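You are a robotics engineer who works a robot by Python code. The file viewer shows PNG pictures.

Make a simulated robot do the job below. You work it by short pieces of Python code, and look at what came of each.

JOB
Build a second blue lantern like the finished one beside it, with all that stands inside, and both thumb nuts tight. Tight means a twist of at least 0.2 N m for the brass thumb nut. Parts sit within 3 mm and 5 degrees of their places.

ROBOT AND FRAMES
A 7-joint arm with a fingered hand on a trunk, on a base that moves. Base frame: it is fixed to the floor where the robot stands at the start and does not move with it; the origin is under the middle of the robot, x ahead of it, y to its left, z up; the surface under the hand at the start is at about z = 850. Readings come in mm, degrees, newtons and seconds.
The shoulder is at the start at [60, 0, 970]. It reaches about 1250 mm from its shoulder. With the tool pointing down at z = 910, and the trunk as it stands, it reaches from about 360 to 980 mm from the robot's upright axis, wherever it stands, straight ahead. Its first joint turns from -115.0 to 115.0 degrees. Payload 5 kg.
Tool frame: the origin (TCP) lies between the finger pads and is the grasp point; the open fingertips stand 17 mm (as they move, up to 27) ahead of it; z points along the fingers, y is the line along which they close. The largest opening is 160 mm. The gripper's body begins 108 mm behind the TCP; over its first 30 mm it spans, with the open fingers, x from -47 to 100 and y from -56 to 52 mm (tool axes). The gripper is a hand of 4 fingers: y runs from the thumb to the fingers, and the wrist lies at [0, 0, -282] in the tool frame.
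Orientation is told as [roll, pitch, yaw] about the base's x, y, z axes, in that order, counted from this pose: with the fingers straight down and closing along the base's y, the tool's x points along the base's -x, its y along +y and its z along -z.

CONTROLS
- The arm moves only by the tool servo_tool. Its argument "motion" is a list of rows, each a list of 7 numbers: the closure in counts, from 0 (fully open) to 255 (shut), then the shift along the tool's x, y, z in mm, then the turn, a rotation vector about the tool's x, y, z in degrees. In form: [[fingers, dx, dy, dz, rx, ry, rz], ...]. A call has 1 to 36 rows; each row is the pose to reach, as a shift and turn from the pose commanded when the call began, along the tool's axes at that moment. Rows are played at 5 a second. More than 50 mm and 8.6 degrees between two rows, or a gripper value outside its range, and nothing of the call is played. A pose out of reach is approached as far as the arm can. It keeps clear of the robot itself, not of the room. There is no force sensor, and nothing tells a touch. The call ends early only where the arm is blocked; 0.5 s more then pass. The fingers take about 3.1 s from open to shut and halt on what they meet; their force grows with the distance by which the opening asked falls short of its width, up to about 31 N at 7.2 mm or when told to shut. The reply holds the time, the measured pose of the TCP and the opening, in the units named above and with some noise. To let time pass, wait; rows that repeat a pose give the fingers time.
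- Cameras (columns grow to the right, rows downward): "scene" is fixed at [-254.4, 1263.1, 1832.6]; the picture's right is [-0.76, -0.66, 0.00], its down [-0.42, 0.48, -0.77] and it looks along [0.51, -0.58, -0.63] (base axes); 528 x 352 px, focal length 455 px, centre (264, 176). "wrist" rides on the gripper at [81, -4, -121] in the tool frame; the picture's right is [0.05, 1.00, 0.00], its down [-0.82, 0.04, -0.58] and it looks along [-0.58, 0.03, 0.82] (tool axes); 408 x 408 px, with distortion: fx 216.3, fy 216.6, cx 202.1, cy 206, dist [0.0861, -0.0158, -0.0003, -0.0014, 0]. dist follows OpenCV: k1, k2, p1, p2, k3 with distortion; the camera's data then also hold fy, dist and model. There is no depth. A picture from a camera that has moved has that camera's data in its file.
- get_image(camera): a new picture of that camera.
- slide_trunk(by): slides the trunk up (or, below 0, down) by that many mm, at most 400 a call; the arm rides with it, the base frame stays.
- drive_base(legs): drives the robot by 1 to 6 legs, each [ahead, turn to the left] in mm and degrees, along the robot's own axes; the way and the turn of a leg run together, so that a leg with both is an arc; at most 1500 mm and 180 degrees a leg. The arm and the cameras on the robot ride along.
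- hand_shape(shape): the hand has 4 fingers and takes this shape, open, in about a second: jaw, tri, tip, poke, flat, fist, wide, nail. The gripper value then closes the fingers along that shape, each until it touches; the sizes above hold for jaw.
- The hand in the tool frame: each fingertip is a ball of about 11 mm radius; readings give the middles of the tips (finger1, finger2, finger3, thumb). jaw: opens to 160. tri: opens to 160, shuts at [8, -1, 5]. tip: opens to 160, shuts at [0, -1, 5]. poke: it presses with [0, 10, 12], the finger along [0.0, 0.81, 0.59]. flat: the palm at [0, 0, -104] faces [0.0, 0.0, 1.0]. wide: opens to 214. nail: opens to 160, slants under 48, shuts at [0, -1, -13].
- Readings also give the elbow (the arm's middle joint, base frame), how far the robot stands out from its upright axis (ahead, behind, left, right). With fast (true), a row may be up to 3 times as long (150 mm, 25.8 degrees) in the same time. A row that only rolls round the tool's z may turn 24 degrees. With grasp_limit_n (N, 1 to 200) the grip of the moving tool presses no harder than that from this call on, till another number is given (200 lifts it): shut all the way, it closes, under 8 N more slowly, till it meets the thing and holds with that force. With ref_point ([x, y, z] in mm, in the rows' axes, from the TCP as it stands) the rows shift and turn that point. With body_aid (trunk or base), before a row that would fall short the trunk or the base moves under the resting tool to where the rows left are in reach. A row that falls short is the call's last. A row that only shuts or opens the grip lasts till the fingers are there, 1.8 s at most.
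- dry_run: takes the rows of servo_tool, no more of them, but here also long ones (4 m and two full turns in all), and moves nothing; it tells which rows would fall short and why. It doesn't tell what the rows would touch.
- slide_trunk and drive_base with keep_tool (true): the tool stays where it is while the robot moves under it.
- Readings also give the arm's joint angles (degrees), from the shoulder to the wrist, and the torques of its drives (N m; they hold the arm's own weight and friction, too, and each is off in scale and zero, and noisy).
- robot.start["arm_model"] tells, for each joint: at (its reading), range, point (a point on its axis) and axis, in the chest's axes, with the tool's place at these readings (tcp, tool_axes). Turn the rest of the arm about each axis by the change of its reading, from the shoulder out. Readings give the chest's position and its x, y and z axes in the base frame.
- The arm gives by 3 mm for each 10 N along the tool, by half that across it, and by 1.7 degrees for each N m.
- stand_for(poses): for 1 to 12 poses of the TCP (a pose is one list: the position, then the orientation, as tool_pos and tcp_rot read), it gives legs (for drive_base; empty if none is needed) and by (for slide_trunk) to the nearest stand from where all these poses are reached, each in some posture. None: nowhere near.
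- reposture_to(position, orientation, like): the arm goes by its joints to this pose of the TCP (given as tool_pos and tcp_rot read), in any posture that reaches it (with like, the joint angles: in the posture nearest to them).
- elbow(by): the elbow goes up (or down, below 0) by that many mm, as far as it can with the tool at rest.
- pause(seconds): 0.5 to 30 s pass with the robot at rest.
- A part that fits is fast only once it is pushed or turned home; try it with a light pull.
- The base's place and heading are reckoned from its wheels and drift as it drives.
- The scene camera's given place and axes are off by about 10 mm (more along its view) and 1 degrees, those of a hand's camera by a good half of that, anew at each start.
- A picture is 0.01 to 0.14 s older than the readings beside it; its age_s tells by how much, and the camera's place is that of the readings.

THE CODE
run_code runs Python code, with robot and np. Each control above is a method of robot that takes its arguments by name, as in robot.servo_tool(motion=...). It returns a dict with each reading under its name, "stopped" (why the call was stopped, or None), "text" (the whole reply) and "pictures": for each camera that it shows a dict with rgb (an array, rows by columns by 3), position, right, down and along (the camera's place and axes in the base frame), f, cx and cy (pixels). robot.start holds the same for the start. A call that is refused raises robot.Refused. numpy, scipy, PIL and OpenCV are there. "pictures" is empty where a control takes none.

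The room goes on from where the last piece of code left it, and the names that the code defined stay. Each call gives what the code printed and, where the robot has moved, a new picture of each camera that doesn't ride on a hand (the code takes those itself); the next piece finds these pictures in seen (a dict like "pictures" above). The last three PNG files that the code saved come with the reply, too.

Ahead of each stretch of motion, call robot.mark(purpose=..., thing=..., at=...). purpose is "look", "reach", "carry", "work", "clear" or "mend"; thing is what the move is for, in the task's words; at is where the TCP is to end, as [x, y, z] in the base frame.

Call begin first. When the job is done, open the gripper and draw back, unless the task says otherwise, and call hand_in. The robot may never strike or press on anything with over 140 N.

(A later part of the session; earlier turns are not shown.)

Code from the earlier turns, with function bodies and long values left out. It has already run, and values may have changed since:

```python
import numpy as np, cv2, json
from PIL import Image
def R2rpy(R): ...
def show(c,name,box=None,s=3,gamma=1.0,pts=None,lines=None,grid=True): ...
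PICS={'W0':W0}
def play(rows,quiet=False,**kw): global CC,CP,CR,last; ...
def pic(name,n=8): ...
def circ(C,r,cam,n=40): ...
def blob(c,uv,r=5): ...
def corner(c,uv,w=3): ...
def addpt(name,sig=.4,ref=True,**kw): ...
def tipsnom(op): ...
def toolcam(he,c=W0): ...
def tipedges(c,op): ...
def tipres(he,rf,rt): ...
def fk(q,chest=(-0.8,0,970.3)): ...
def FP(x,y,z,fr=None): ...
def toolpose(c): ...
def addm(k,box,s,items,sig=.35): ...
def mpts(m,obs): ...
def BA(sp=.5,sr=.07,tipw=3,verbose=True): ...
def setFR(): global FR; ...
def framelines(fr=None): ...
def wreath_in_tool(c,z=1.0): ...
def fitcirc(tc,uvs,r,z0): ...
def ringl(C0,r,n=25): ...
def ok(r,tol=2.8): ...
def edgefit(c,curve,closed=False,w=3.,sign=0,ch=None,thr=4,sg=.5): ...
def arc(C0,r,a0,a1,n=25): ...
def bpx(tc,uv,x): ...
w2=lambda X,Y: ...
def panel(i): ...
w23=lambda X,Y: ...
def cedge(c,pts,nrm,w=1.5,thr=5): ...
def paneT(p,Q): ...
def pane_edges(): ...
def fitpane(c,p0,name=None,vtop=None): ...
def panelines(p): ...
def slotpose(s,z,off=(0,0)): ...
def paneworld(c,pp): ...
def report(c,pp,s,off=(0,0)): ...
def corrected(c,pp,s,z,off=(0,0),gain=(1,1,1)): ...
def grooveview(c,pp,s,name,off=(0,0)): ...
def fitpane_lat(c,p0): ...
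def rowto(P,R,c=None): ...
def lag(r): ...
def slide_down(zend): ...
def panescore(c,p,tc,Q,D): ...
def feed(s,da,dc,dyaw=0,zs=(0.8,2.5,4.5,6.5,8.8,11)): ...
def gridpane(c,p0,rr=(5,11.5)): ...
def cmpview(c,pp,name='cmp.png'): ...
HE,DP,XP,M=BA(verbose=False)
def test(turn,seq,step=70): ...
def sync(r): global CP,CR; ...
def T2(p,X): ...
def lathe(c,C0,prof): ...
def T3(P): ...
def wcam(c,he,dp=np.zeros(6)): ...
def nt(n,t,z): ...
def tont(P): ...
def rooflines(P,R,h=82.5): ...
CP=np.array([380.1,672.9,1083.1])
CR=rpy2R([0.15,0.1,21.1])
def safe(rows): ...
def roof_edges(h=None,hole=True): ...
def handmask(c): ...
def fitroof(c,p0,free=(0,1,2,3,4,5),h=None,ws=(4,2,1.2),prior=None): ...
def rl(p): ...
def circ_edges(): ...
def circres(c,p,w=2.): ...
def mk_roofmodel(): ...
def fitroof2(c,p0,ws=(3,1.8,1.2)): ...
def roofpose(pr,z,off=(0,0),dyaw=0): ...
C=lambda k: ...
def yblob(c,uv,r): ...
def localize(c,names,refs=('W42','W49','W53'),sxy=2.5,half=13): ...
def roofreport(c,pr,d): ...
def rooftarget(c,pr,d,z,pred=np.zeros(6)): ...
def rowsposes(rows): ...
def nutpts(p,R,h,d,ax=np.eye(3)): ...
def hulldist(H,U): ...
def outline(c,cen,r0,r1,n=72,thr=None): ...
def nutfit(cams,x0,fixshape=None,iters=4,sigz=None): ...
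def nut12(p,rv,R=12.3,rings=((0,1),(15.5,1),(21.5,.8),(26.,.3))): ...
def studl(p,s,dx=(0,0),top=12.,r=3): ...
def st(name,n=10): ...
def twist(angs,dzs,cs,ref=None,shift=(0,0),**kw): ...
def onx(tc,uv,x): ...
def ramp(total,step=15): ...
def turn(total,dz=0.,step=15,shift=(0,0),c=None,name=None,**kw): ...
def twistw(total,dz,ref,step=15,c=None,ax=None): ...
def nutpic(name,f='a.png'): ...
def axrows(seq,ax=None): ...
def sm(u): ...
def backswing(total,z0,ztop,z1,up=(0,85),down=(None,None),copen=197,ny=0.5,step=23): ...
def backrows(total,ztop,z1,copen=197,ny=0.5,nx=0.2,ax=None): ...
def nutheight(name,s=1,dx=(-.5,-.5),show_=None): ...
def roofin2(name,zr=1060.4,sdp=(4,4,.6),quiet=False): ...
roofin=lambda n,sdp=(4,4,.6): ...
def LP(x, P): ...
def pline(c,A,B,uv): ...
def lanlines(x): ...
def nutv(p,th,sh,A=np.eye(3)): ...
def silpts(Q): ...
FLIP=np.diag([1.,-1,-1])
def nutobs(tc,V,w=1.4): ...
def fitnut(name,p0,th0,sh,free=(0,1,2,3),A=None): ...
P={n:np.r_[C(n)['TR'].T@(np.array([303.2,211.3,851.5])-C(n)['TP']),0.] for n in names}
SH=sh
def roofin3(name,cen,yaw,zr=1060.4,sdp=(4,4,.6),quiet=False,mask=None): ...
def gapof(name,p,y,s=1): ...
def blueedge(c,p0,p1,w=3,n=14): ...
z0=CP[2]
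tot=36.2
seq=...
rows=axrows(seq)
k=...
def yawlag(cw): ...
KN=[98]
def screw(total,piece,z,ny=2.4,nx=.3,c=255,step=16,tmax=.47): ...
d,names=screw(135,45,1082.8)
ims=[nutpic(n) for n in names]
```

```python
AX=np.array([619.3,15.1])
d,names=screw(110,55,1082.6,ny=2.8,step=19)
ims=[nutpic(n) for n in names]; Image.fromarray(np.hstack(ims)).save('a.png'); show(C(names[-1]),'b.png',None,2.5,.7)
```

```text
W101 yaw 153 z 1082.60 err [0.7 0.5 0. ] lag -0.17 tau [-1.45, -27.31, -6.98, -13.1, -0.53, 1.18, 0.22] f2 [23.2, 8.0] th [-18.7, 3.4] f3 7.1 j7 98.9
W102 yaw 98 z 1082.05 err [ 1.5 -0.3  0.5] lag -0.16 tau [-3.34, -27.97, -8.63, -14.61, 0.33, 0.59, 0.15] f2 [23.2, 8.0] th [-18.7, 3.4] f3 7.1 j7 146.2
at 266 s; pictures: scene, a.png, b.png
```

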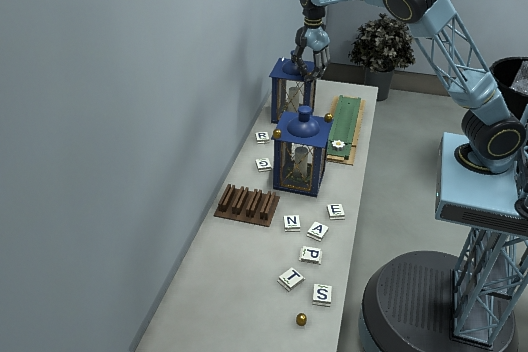

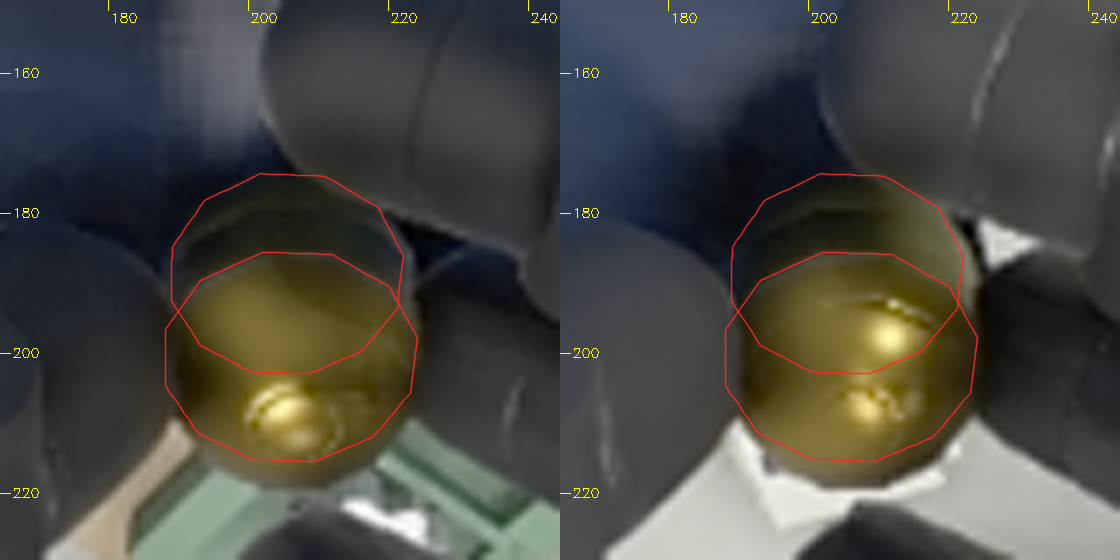

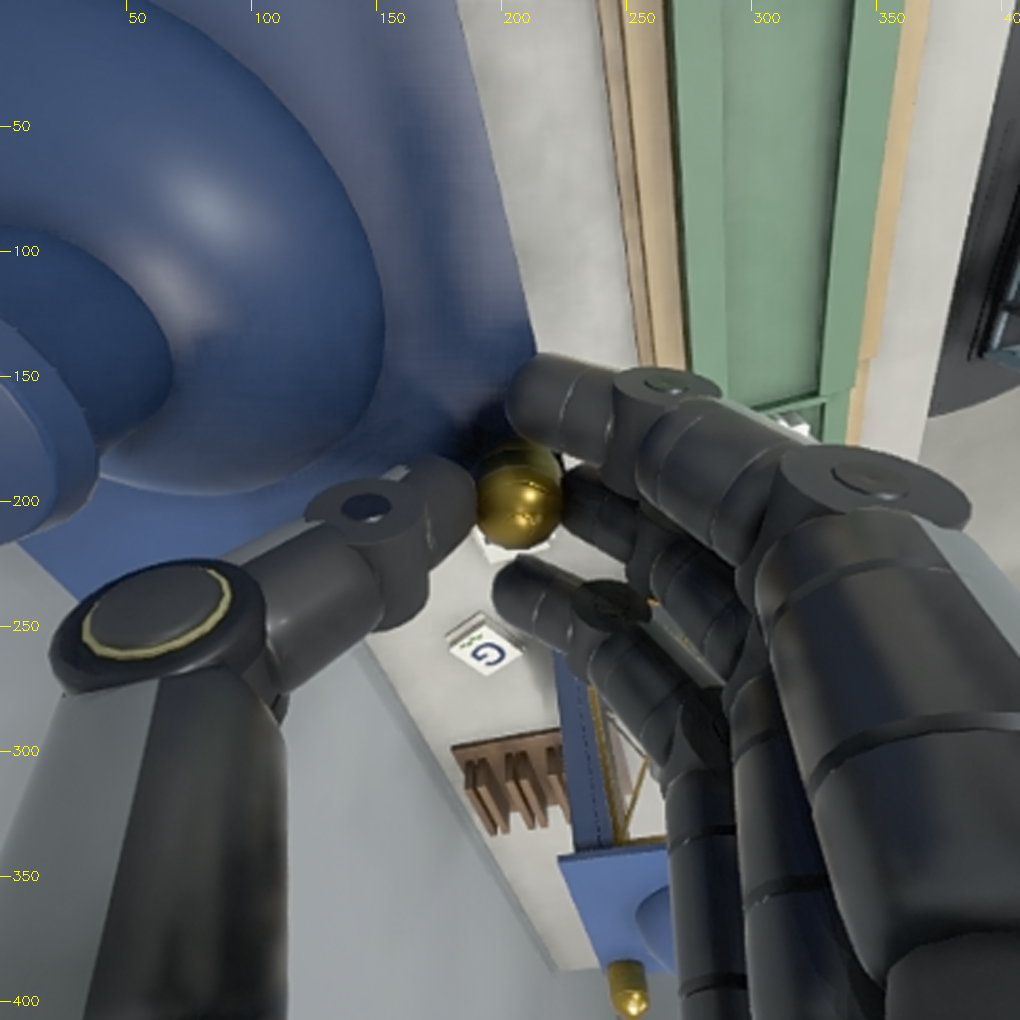

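```python
def tri_nut(names):
    A=np.zeros((3,3));b=np.zeros(3);L=[]
    for n in names:
        if n not in P: P[n]=fitnut(n,[.3,2.8,19.5],2,SH,free=(0,1,3))[0]
        cw=C(n); v=cw['TP']+cw['TR']@(P[n][:3]+[0,0,-12])-cw['position']; v/=np.linalg.norm(v); Mx=np.eye(3)-np.outer(v,v); A+=Mx; b+=Mx@cw['position']; L.append((Mx,cw['position']))
    X=np.linalg.solve(A,b); print('nut bottom',X-[0,0,12],'res',np.round([np.linalg.norm(Mx@(X-p)) for Mx,p in L],2)); return X
N1=['W84','W85','W86','W87']; N2=['W%d'%i for i in range(94,103)]
tri_nut(['W83']+N1); tri_nut(N2); tri_nut(N2[:5]+['W99']); tri_nut(N2[4:])
for n in ['W83']+N1+N2: print(n,P[n],C(n)['TP'][2])
ims=[]
for n in ('W93','W97','W98','W99','W85','W89'):
    show(C(n),'a.png',(170,150,240,200),8,0.5); ims.append(np.array(Image.open('a.png')))
Image.fromarray(np.vstack([np.hstack(ims[:3]),np.hstack(ims[3:])])).save('a.png')
```

```text
nut bottom [ 605.52   10.31 1064.49] res [0.64 0.41 0.6  0.58 1.01]
nut bottom [ 619.32   14.66 1063.4 ] res [0.38 0.65 0.32 0.31 0.8  1.07 0.93 1.3  0.31]
nut bottom [ 619.92   14.63 1062.39] res [0.38 0.59 0.24 0.2  0.87 0.36]
nut bottom [ 619.64   14.49 1063.95] res [0.36 1.09 0.67 1.26 0.5 ]
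W83 [ 2.85  0.76 15.38 -1.52] 1084.1316064416048
W84 [ 0.18  2.75 19.5  -2.74] 1082.9318378094927
W85 [-0.06  3.4  19.5   1.58] 1082.8236384818304
W86 [-1.26  3.7  19.5   0.98] 1081.9826859034774
W87 [-1.36  3.47 19.5   1.97] 1082.3214865020161
W94 [-0.19  2.57 19.5   2.36] 1082.0631337784498
W95 [-0.19  2.14 19.5   1.72] 1081.9636618835139
W96 [-0.38  2.17 19.5   0.9 ] 1082.3121730769021
W97 [-0.51  2.07 19.5   2.92] 1081.929453268606
W98 [-0.59  3.91 19.5   3.55] 1082.2284953610497
W99 [-0.21  3.48 19.5   2.26] 1081.706248775801
W100 [ 0.05  3.06 19.5   2.22] 1082.5832382535987
W101 [-1.56  3.58 19.5   3.14] 1082.5972179957507
W102 [-1.6   3.45 19.5   4.77] 1082.0505649232668
at 266 s; pictures: a.png
```

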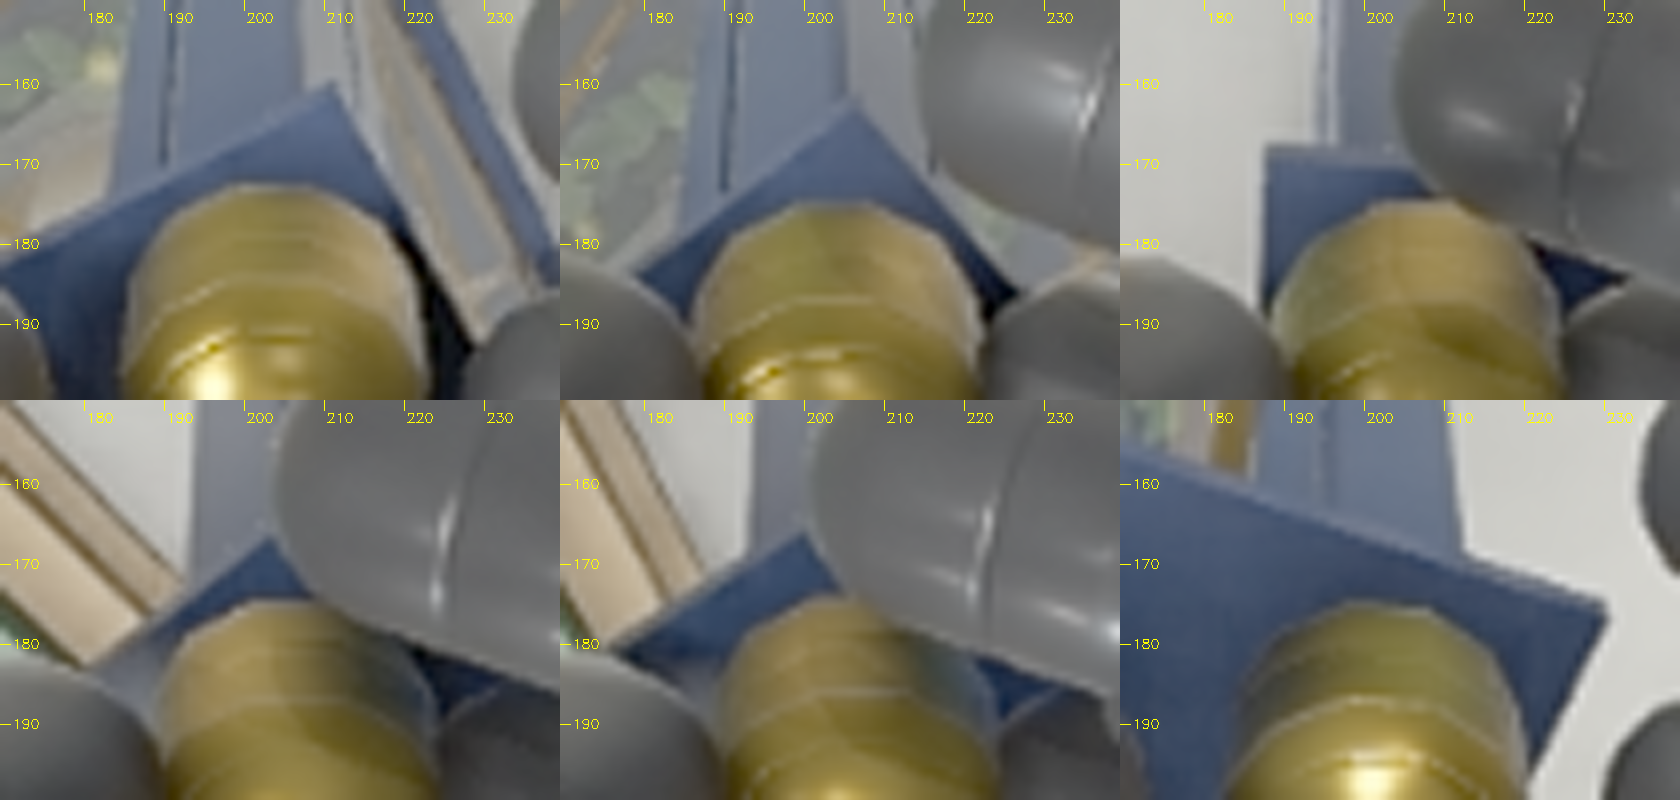

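```python
AX=np.array([619.5,14.7])
rows=backrows(303,1121,1083.0,copen=199,ny=0.8,nx=0.1)
if safe(rows):
    r=play(rows); n='W103'; KN[0]=104; cw=st(n)
    P[n]=min((fitnut(n,[0,1,20],t,SH,free=(0,1,3)) for t in (-8,0,8)),key=lambda o:o[2])[0]; print(P[n],cw['TP']+cw['TR']@P[n][:3])
    tc=toolcam(HE,PICS[n]); show(tc,'a.png',(150,140,260,260),9,0.6,lines=[np.r_[v,v[:1]] for v in nutv(P[n][:3],P[n][3],SH,FLIP)[:2]])
    p,Pw,rw=roofin3(n,(711,-16.8),25.9); gapof(n,p,P[n])
```

```text
20 every row is in reach
t 271.9 cmd [ 620.1    14.16 1083.  ] [ 0.   0.  40.8] 199.0 | meas [618.8, 11.5, 1082.2] [-0.1, 0.3, 40.4] open 34.8  
  tips [[29.4, 27.2, 6.3], [-0.2, 27.9, 7.5], [-28.9, 28.0, 6.0], [-0.2, -31.1, 3.6]] 
  q [18.0, 21.8, -3.8, 98.3, 1.5, 60.0, -129.7] tau [-2.44, -29.97, 1.0, -16.12, 0.14, 0.15, 0.28]
   W103 TP [ 619.16   12.72 1082.07] err tool [ 1.65 -0.48  0.93] rot [-0.07  0.23 40.52]
[ 0  1 20  0] [ 618.46   13.41 1062.07]
W103 roof world [ 710.21  -16.48 1060.17] [ 0.01  0.   26.04] n [39 30 46  0] med px 0.10
   hole [-2.45 -0.09 21.88] gap if concentric -1.74 side [0.08 1.24]
at 272 s; pictures: scene, a.png
```

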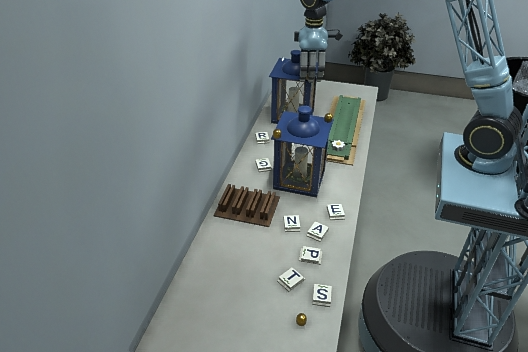

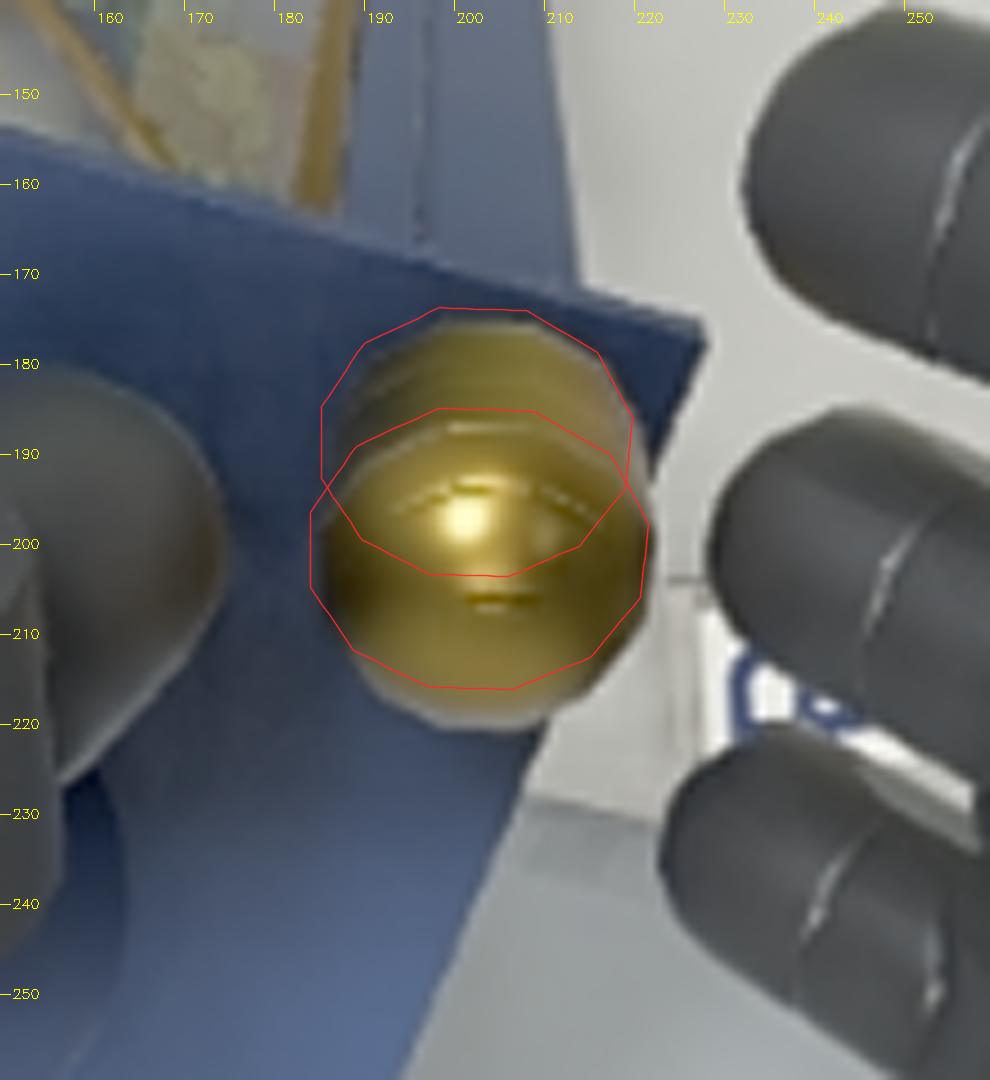

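```python
P[n]=fitnut(n,[-1.,2.,20.],2.,SH,free=(0,1,3))[0]; print(P[n])
z=CP[2]
r=play([[199.,-.5,0,0,0,0,0],[255.,-.5,0,0,0,0,0]]+axrows([(0,z,.3,ny,255) for ny in (1.2,1.6,2.,2.3)]),quiet=True); print(r['fingertips'],r['tool_pos'],r['joint torques'])
d,names=screw(302,51,1082.8,ny=2.7,step=18)
ims=[nutpic(n) for n in names]; ims+=ims[:1]*(6-len(ims)); Image.fromarray(np.vstack([np.hstack(ims[:3]),np.hstack(ims[3:6])])).save('a.png')
```

```text
[-1.14  1.84 20.    0.73]
[[29.4, 1.4, 1.9], [-0.1, 23.9, 6.7], [-30.2, 1.6, 2.5], [0.1, -18.4, 2.8]] [621.9, 11.0, 1081.2] [-2.88, -31.84, 2.17, -16.87, 0.35, 1.35, 0.14]
W104 yaw -10 z 1081.37 err [ 0.3 -1.   1.4] lag -0.12 tau [-4.9, -30.99, 2.17, -17.91, 0.95, 0.18, 0.16] f2 [23.9, 6.7] th [-18.4, 2.8] f3 0.5 j7 -82.4
W105 yaw -61 z 1081.38 err [-0.1 -1.   1.4] lag -0.18 tau [-4.0, -29.44, -0.97, -17.0, 0.63, -0.3, 0.18] f2 [24.9, 6.5] th [-17.5, 2.9] f3 0.5 j7 -35.4
W106 yaw -112 z 1082.10 err [-0.1 -1.1  0.7] lag -0.09 tau [0.34, -30.9, -2.27, -18.67, -0.29, -0.79, 0.26] f2 [24.9, 6.5] th [-18.0, 4.2] f3 -0.9 j7 11.3
W107 yaw -163 z 1081.63 err [ 0.1 -1.   1.2] lag -0.14 tau [-0.56, -29.41, -7.98, -16.13, -1.0, 0.2, 0.09] f2 [24.2, 6.9] th [-18.0, 4.2] f3 -0.9 j7 57.8
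W108 yaw 146 z 1081.45 err [ 0.3 -1.1  1.3] lag 0.09 tau [-1.34, -28.7, -10.3, -12.68, -0.85, 1.07, 0.15] f2 [24.2, 6.9] th [-18.9, 4.2] f3 -0.9 j7 102.2
W109 yaw 99 z 1081.26 err [ 0.6 -1.   1.5] lag -0.25 tau [-2.02, -30.46, -10.94, -14.05, -0.46, 0.85, 0.13] f2 [24.2, 6.9] th [-18.9, 4.2] f3 -0.9 j7 142.5
at 282 s; pictures: scene, a.png
```

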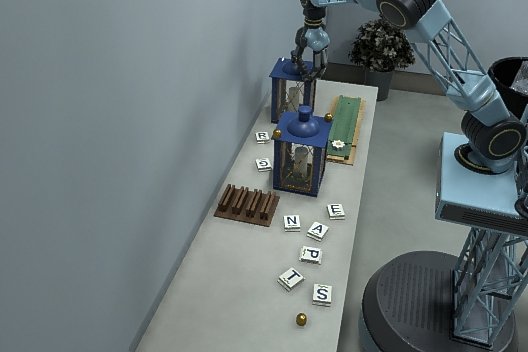

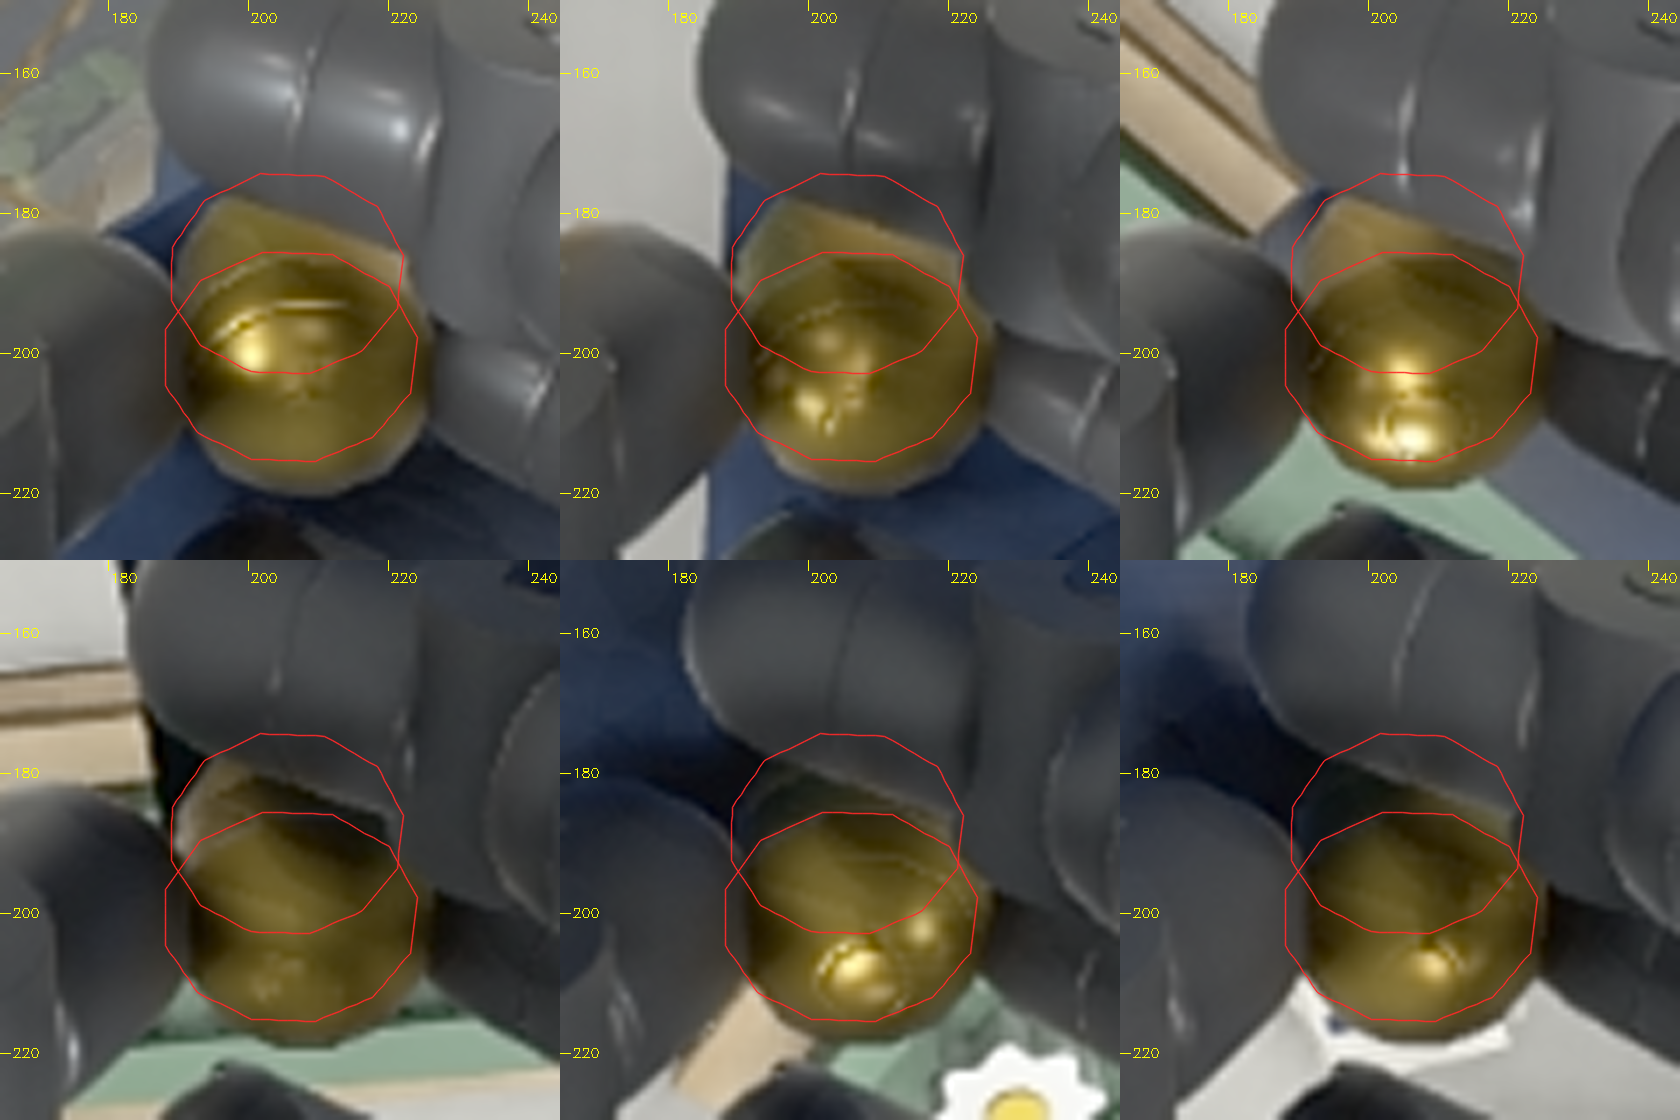

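```python
rows=backrows(302,1121,1083.0,copen=199,ny=1.2,nx=0.6)
if safe(rows):
    r=play(rows); n='W110'; KN[0]=111; cw=st(n)
    P[n]=min((fitnut(n,[0.,1.,20.],t,SH,free=(0,1,3)) for t in (-8.,0.,8.)),key=lambda o:o[2])[0]; print(P[n],cw['TP']+cw['TR']@P[n][:3])
    ims=[]
    for m in ('W103',n):
        tc=toolcam(HE,PICS[m]); show(tc,'a.png',(170,155,240,230),9,0.6,lines=[np.r_[v,v[:1]] for v in nutv(P[m][:3],P[m][3],SH,FLIP)[:2]]); ims.append(np.array(Image.open('a.png')))
        p,Pw,rw=roofin3(m,(711,-16.8),25.9); gapof(m,p,P[m])
    Image.fromarray(np.hstack(ims)).save('a.png')
```

```text
20 every row is in reach
t 287.2 cmd [ 620.74   14.18 1083.  ] [ 0.   0.  40.8] 199.0 | meas [619.7, 14.4, 1081.2] [0.1, 0.1, 40.9] open 35.2  
  tips [[29.6, 28.2, 5.7], [-0.3, 28.0, 6.9], [-30.1, 28.1, 6.3], [0.0, -31.3, 3.9]] 
  q [16.3, 22.0, -5.9, 98.1, 2.6, 60.1, -130.9] tau [-3.24, -31.5, 0.89, -15.72, 0.05, 0.17, 0.31]
   W110 TP [ 620.08   14.38 1081.87] err tool [0.37 0.58 1.13] rot [ 0.15  0.1  41.02]
[-0.35  0.89 20.   -5.17] [ 619.71   15.3  1061.87]
W103 roof world [ 710.21  -16.48 1060.17] [ 0.01  0.   26.04] n [39 30 46  0] med px 0.10
   hole [-2.45 -0.09 21.88] gap if concentric 0.14 side [0.15 2.02]
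W110 roof world [ 710.48  -16.19 1060.2 ] [ 0.    0.   26.36] n [37 29 47  0] med px 0.09
   hole [-0.54 -1.06 21.65] gap if concentric 1.55 side [0.12 1.95]
at 287 s; pictures: scene, a.png
```

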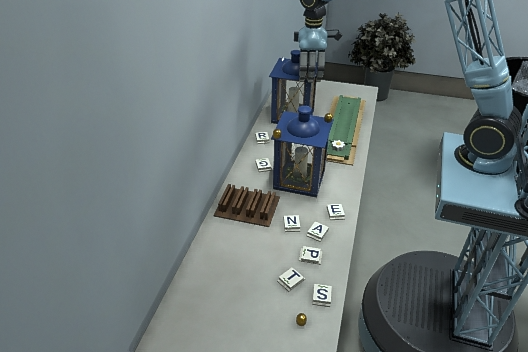

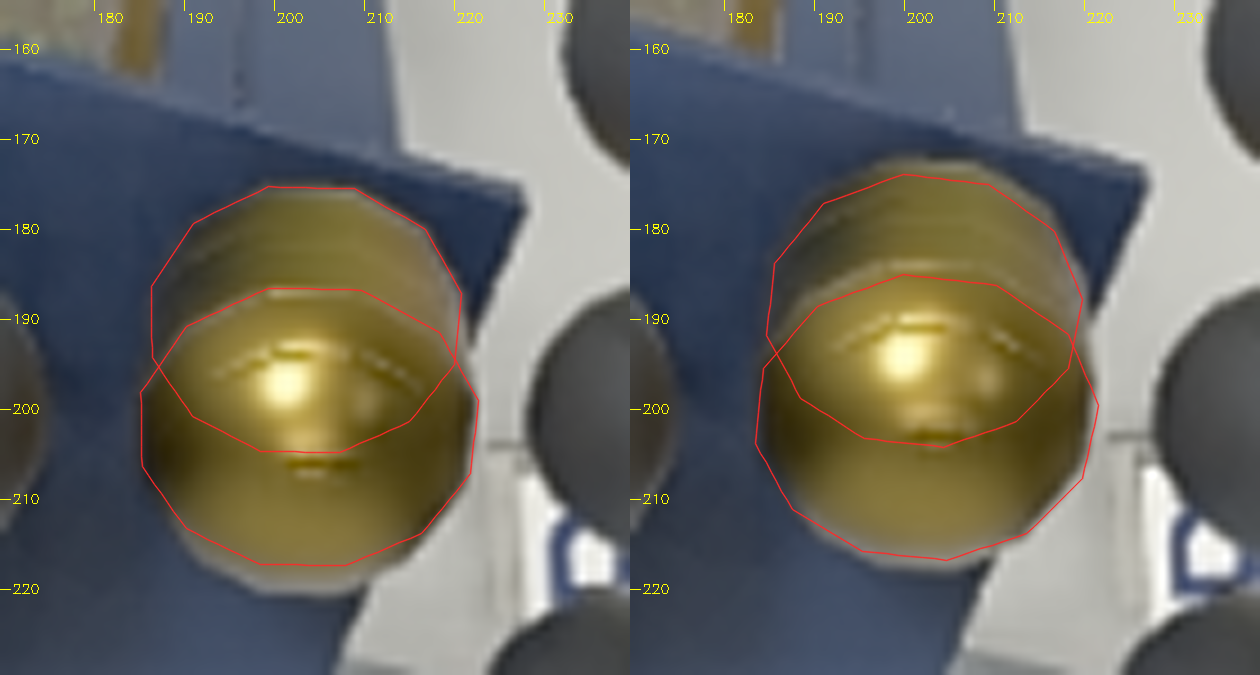

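```python
z=CP[2]
r=play([[255.,0,0,0,0,0,0]]+axrows([(0,z,.3,ny,255) for ny in (1.5,2.,2.5,3.)]),quiet=True); print(r['fingertips'],r['tool_pos'],r['joint torques'])
d,names=screw(302,38,1082.8,ny=3.5,step=19,tmax=.42)
ims=[nutpic(n) for n in names[-6:]]; ims+=ims[:1]*(6-len(ims)); Image.fromarray(np.vstack([np.hstack(ims[:3]),np.hstack(ims[3:6])])).save('a.png')
```

```text
[[29.1, 0.9, 2.7], [0.2, 24.6, 5.7], [-30.3, 1.5, 1.4], [0.5, -17.5, 3.6]] [624.1, 12.2, 1082.1] [-3.37, -30.74, 2.02, -16.52, 0.6, 0.73, 0.18]
W111 yaw 3 z 1081.62 err [-0.3 -1.3  1.2] lag 0.03 tau [-4.31, -30.09, 0.54, -13.96, 0.5, 1.15, 0.16] f2 [24.8, 8.0] th [-18.4, 2.0] f3 0.0 j7 -96.2
W112 yaw -35 z 1082.57 err [-0.8 -0.7  0.2] lag -0.05 tau [-4.52, -29.26, 0.67, -15.61, 0.84, 0.26, 0.19] f2 [24.8, 8.0] th [-17.7, 2.6] f3 -1.4 j7 -60.5
W113 yaw -73 z 1082.30 err [-0.6 -0.3  0.5] lag -0.25 tau [-2.56, -28.41, -2.46, -16.28, 0.03, -0.12, 0.19] f2 [24.8, 8.0] th [-17.7, 2.6] f3 -1.4 j7 -25.5
W114 yaw -111 z 1081.57 err [-1.6 -0.6  1.2] lag -0.45 tau [-3.47, -27.62, -2.29, -15.74, 0.57, -0.2, 0.19] f2 [24.8, 8.0] th [-17.7, 2.6] f3 -1.4 j7 9.3
W115 yaw -149 z 1082.33 err [-0.4 -0.6  0.5] lag -0.32 tau [-0.84, -27.64, -7.24, -16.66, -0.32, -0.52, 0.24] f2 [24.8, 8.0] th [-17.2, 4.8] f3 -1.4 j7 43.6
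W116 yaw 173 z 1081.56 err [-0.5 -0.3  1.2] lag -0.28 tau [-0.25, -27.92, -10.08, -14.08, -0.93, -0.38, 0.22] f2 [24.8, 8.0] th [-17.2, 4.8] f3 -1.7 j7 76.6
W117 yaw 135 z 1082.17 err [ 0.7 -0.6  0.6] lag -0.16 tau [-1.04, -27.49, -10.64, -13.34, -0.97, 0.19, 0.1] f2 [23.3, 7.4] th [-17.2, 4.8] f3 -1.7 j7 109.7
W118 yaw 99 z 1082.02 err [ 0.5 -0.1  0.8] lag -0.36 tau [-1.8, -29.72, -13.22, -12.43, -0.81, 0.8, 0.24] f2 [23.3, 7.4] th [-17.2, 4.8] f3 -1.7 j7 140.5
at 298 s; pictures: scene, a.png
```

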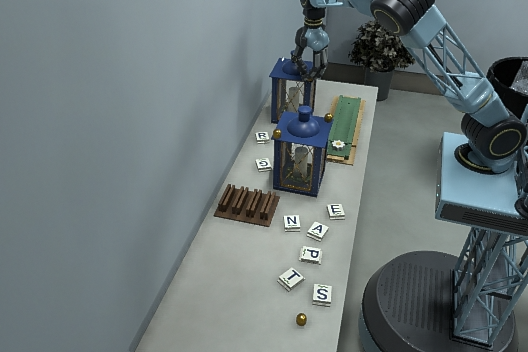

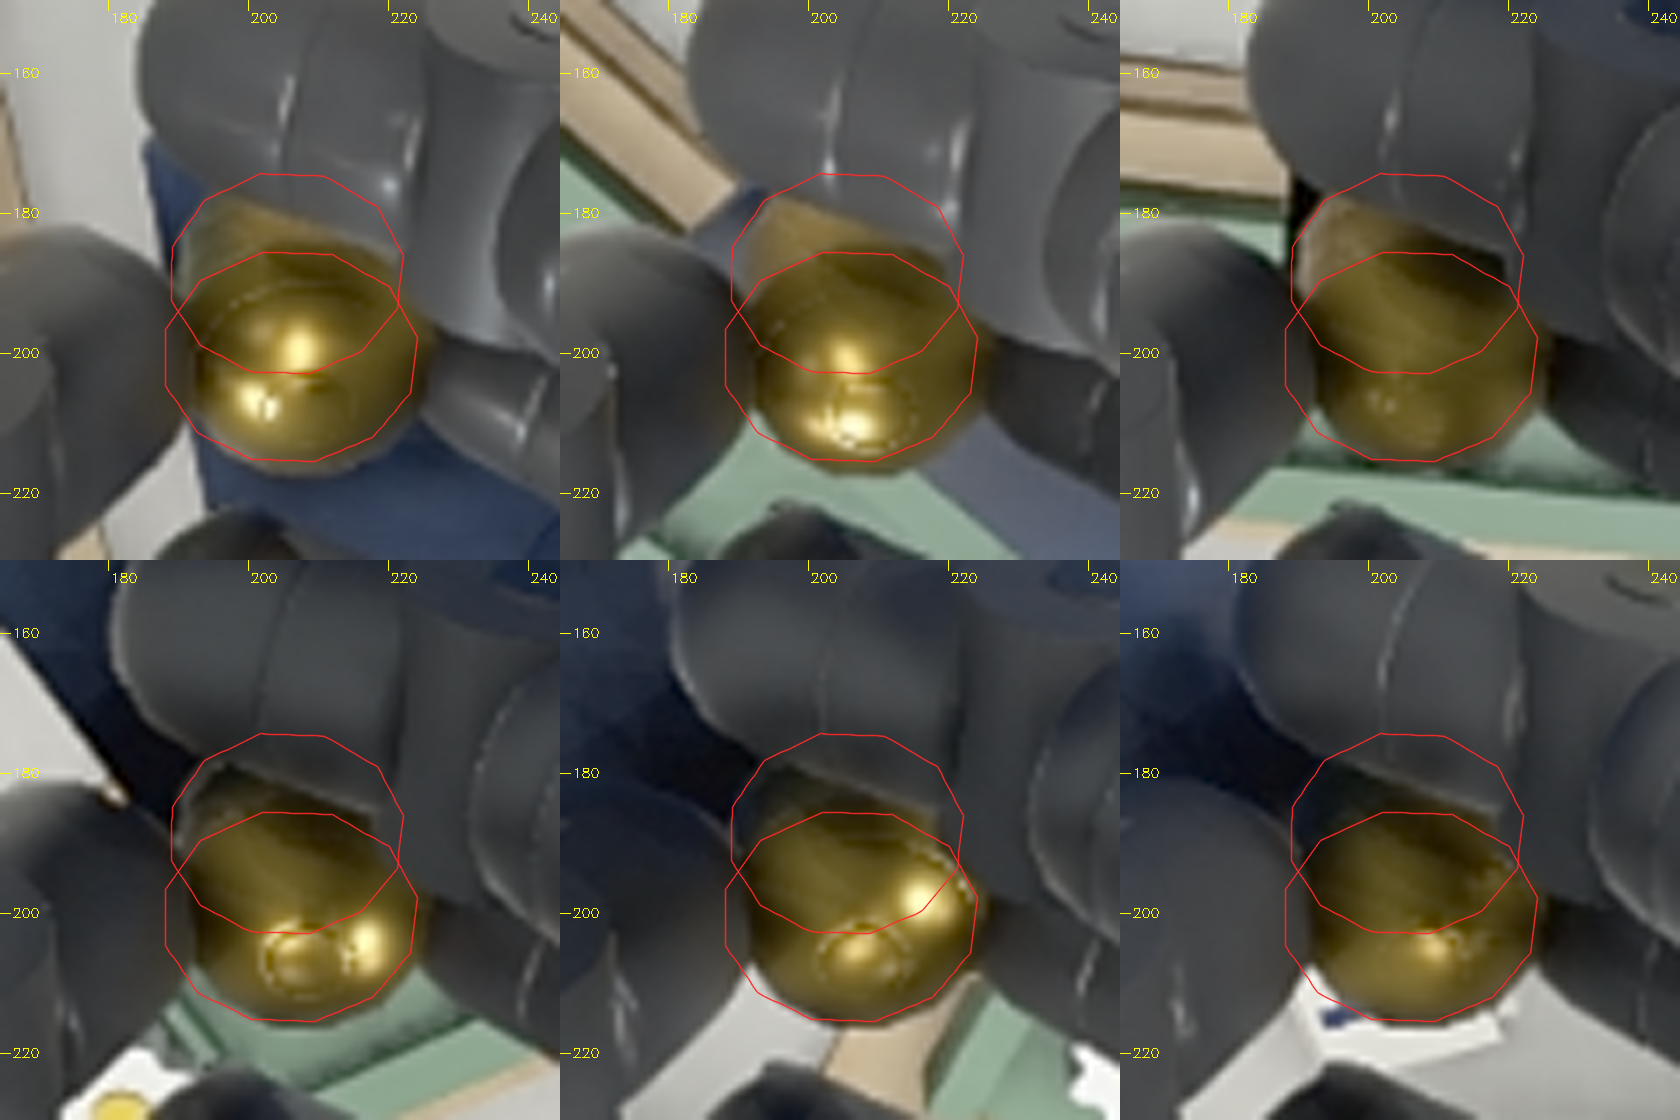

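```python
AX=np.array([619.8,14.6])
rows=backrows(302,1121,1082.6,copen=199,ny=1.2,nx=0.3)
if safe(rows):
    r=play(rows); n='W119'; KN[0]=120; cw=st(n)
    ims=[]
    for m in ('W110',n):
        tc=toolcam(HE,PICS[m]); show(tc,'a.png',(170,155,240,230),10,0.6); ims.append(np.array(Image.open('a.png')))
    Image.fromarray(np.hstack(ims)).save('a.png')
def shift(a,b,box,s=6):
    x0,y0,x1,y1=box; A=cv2.resize(PICS[a]['rgb'].astype(np.float32),None,fx=s,fy=s,interpolation=cv2.INTER_CUBIC); B=cv2.resize(PICS[b]['rgb'].astype(np.float32),None,fx=s,fy=s,interpolation=cv2.INTER_CUBIC)
    m=cv2.matchTemplate(B[(y0-7)*s:(y1+7)*s,(x0-7)*s:(x1+7)*s],A[y0*s:y1*s,x0*s:x1*s],cv2.TM_CCOEFF_NORMED); j,i=np.unravel_index(m.argmax(),m.shape); return np.round([i/s-7,j/s-7,m.max()],2)
for a,b in (('W103','W110'),('W110','W119')):
    print(a,b,'nut',shift(a,b,(192,182,214,212)),'roof corner',shift(a,b,(220,168,228,184)),'roof edge',shift(a,b,(172,155,200,170)))
```

```text
20 every row is in reach
t 303.3 cmd [ 620.81   13.89 1082.6 ] [ 0.   0.  40.8] 199.0 | meas [621.5, 14.0, 1081.5] [0.0, 0.3, 40.8] open 36.8  
  tips [[30.1, 28.2, 6.4], [0.0, 27.7, 5.7], [-29.3, 28.0, 5.5], [-0.5, -30.8, 3.6]] 
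  q [14.0, 22.2, -8.8, 98.0, 3.7, 60.2, -131.5] tau [-2.66, -30.76, 0.27, -15.3, 0.08, 0.18, 0.28]
   W119 TP [ 621.19   13.93 1081.63] err tool [-0.31 -0.22  0.97] rot [ 0.02  0.24 40.73]
W103 W110 nut [-1.17 -3.17  0.98] roof corner [-1.   -2.33  0.99] roof edge [-1.17 -2.33  0.96]
W110 W119 nut [ 1.17 -0.17  0.99] roof corner [1.17 0.5  0.99] roof edge [1.   0.33 0.97]
at 303 s; pictures: scene, a.png
```

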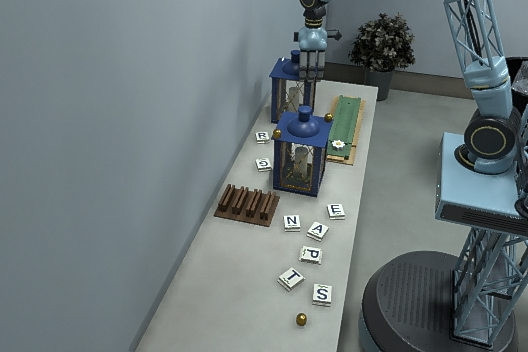

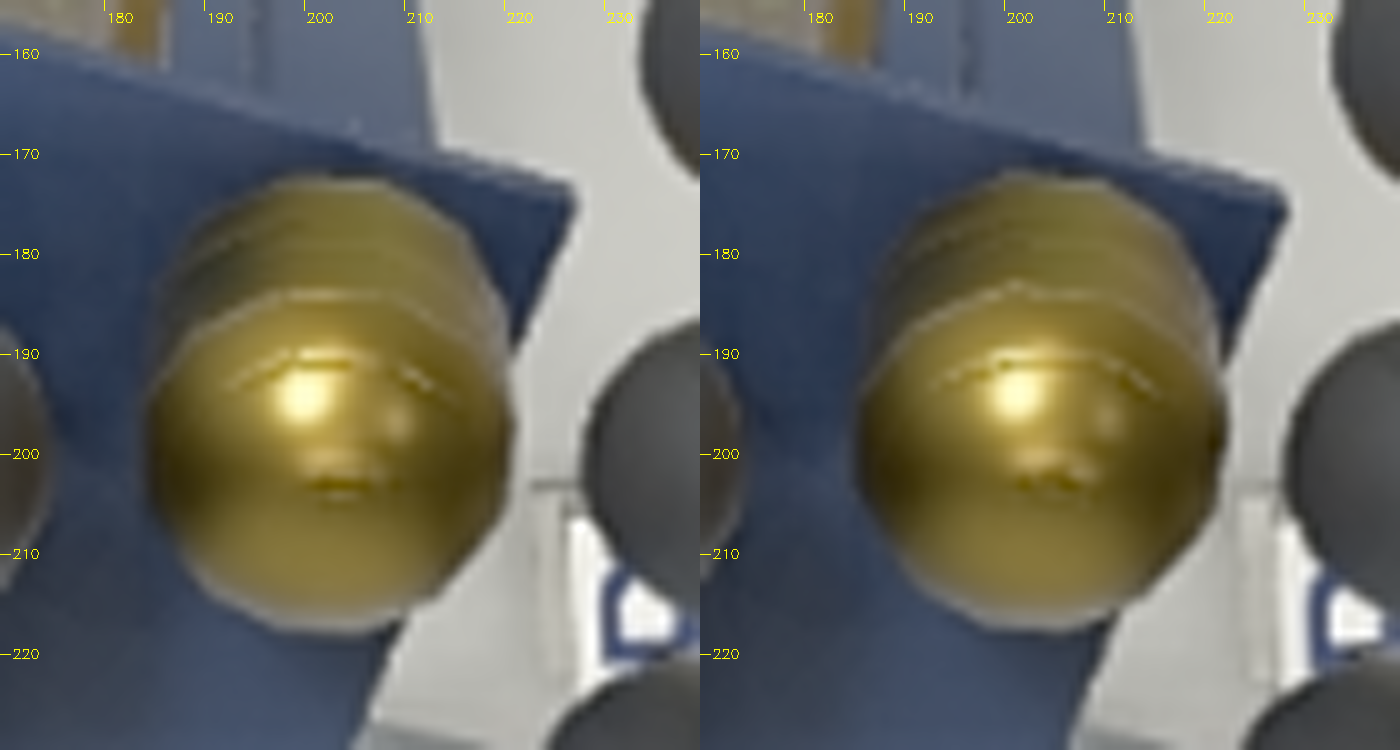

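```python
z=CP[2]
r=play([[255.,0.3,0,0,0,0,0]]+axrows([(0,z,.0,ny,255) for ny in (1.5,2.,2.5,3.)]),quiet=True); print(r['fingertips'],r['tool_pos'],r['joint torques'])
d,names=screw(302,38,1082.5,ny=3.6,nx=0.2,step=19,tmax=.42)
ims=[nutpic(n) for n in names[-6:]]; ims+=ims[:1]*(6-len(ims)); Image.fromarray(np.vstack([np.hstack(ims[:3]),np.hstack(ims[3:6])])).save('a.png')
```

```text
[[29.6, -1.2, 1.9], [0.4, 24.3, 7.3], [-30.0, -0.4, 2.8], [0.0, -17.4, 3.5]] [623.5, 11.6, 1081.0] [-4.42, -31.26, 2.08, -14.65, 0.58, 0.89, 0.23]
W120 yaw 3 z 1081.95 err [-0.3 -1.5  0.6] lag -0.42 tau [-4.09, -30.09, 1.69, -16.42, 0.73, 0.27, 0.22] f2 [24.3, 7.3] th [-17.4, 3.5] f3 -0.4 j7 -96.8
W121 yaw -35 z 1081.82 err [ 0.1 -1.5  0.7] lag -0.16 tau [-4.89, -28.88, 0.47, -17.03, 0.94, -0.44, 0.15] f2 [24.3, 7.3] th [-17.4, 3.5] f3 -0.9 j7 -62.2
W122 yaw -73 z 1081.42 err [-0.2 -0.9  1.1] lag -0.27 tau [-2.4, -28.79, -2.19, -18.11, 0.76, -1.37, 0.3] f2 [24.3, 7.3] th [-17.4, 3.5] f3 -0.9 j7 -26.7
W123 yaw -111 z 1081.76 err [-0.1 -0.7  0.7] lag -0.27 tau [-0.83, -29.41, -5.59, -17.87, 0.16, -0.42, 0.16] f2 [24.3, 7.3] th [-17.4, 3.5] f3 -0.9 j7 7.9
W124 yaw -149 z 1082.10 err [ 0.3 -1.6  0.4] lag -0.16 tau [-1.09, -29.35, -7.99, -16.42, -0.63, -0.43, 0.06] f2 [24.3, 7.3] th [-17.4, 3.5] f3 -0.9 j7 41.9
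W125 yaw 173 z 1081.98 err [ 0.1 -0.9  0.5] lag -0.19 tau [-1.24, -29.08, -9.29, -15.15, -0.53, -0.12, 0.08] f2 [24.3, 7.3] th [-17.6, 3.8] f3 -0.9 j7 74.7
W126 yaw 135 z 1082.27 err [-0.2 -0.5  0.2] lag 0.17 tau [-1.36, -28.72, -11.59, -12.2, -0.84, 0.44, 0.34] f2 [24.3, 7.3] th [-17.6, 3.8] f3 -0.9 j7 107.1
W127 yaw 99 z 1083.03 err [-1.   0.4 -0.5] lag 0.15 tau [1.01, -26.86, -12.66, -8.84, -1.63, 0.5, 0.3] f2 [23.6, 6.8] th [-17.6, 3.8] f3 -0.9 j7 137.9
at 314 s; pictures: scene, a.png
```

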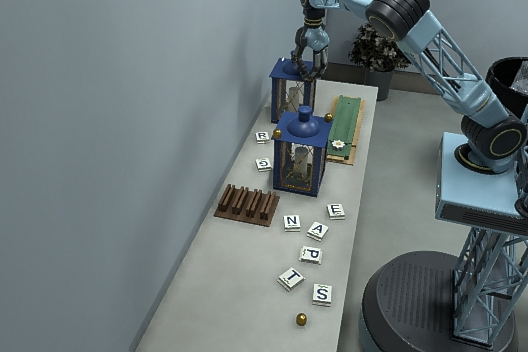

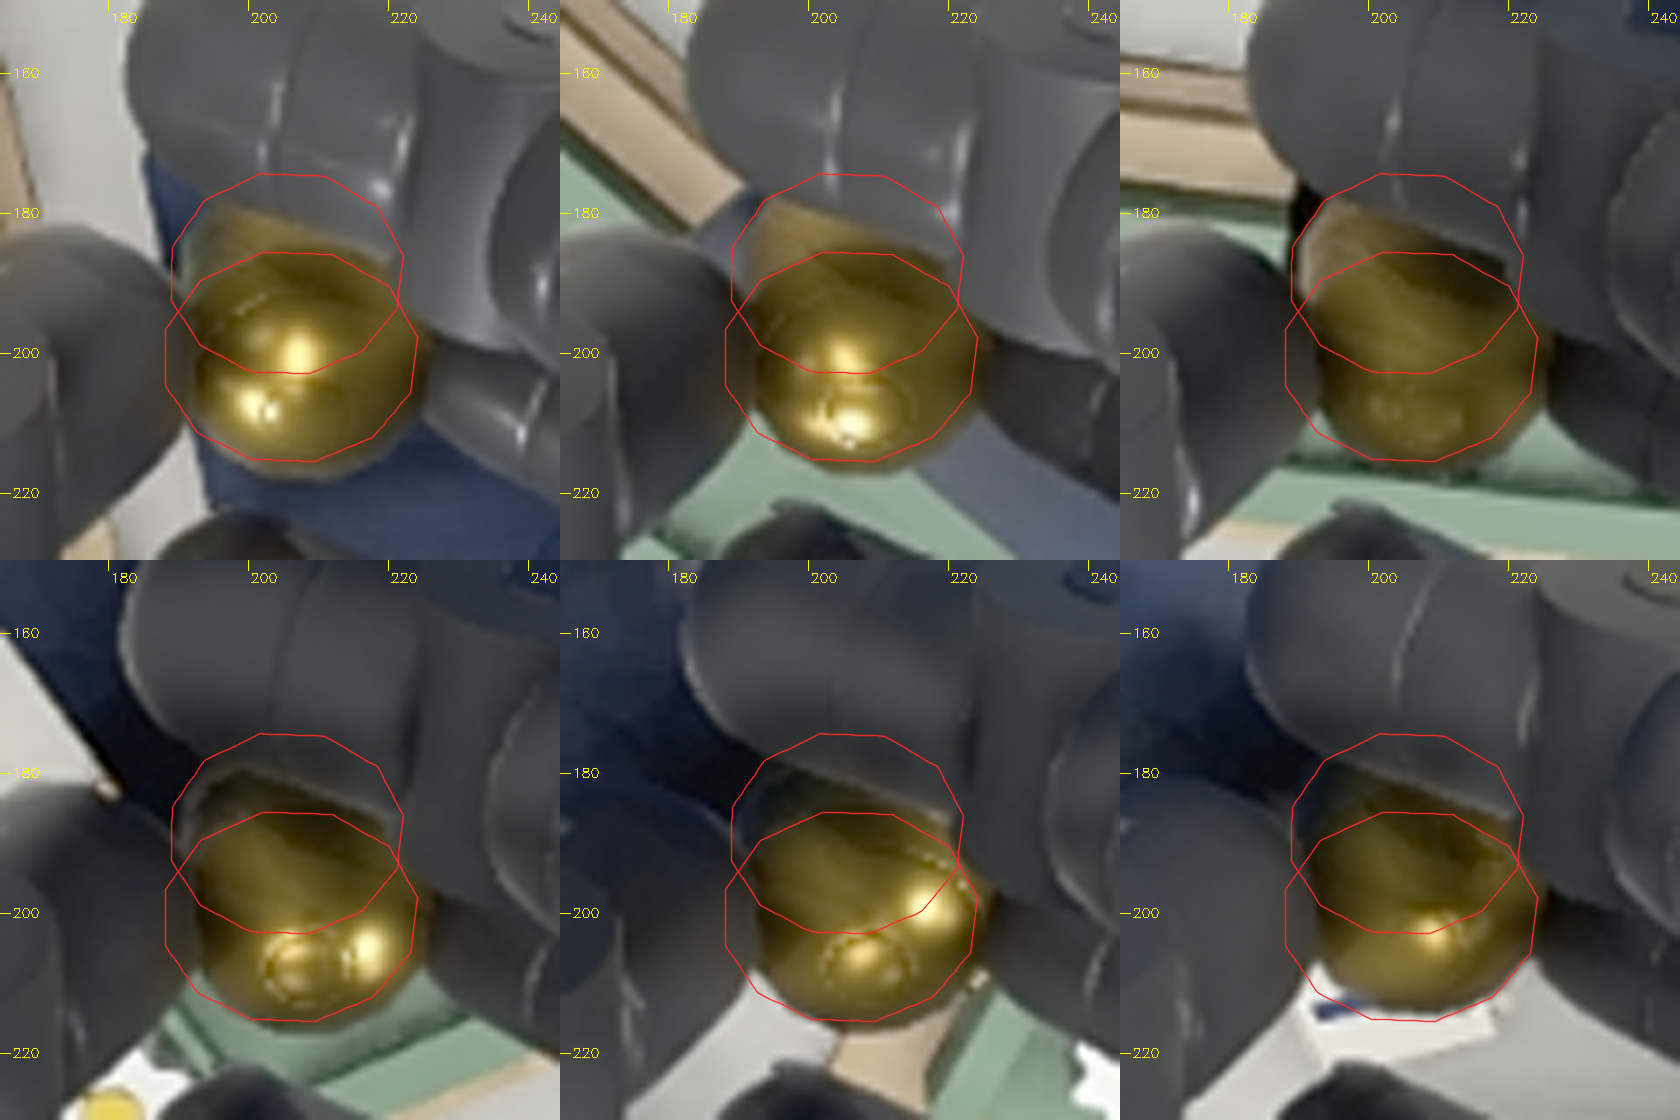

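```python
r=play([[199.,0,0,0,0,0,0]],quiet=True); n='W128'; cw=st(n); print(r['fingertips'],r['joint torques'])
res=[fitnut(n,[0.5,3.,22.5],t,SH,free=(0,1,3)) for t in (-12.,-6.,0.,6.,12.)]
for o in res: print(o[0],round(o[2],3))
P[n]=min(res,key=lambda o:o[2])[0]
tc=toolcam(HE,PICS[n]); show(tc,'a.png',(170,155,240,230),9,0.45); A=np.array(Image.open('a.png'))
show(tc,'a.png',(170,155,240,230),9,0.45,lines=[np.r_[v,v[:1]] for v in nutv(P[n][:3],P[n][3],SH,FLIP)[:3]]); Image.fromarray(np.hstack([A,np.array(Image.open('a.png'))])).save('a.png')
```

```text
W128 TP [ 622.42   13.98 1081.57] err tool [1.21 1.1  0.93] rot [-0.13  0.03 98.86]
[[29.9, 28.6, 5.8], [0.3, 32.6, 6.1], [-31.0, 28.4, 6.1], [-0.2, -30.9, 3.9]] [-2.32, -29.07, -11.86, -13.2, 0.11, 0.17, 0.25]
[ -0.63   2.68  22.5  -28.43] 0.254
[ -0.82   2.71  22.5  -14.48] 0.26
[-0.62  2.69 22.5   1.39] 0.247
[-0.63  2.69 22.5   1.4 ] 0.245
[-0.62  2.69 22.5   1.38] 0.248
at 316 s; pictures: scene, a.png
```

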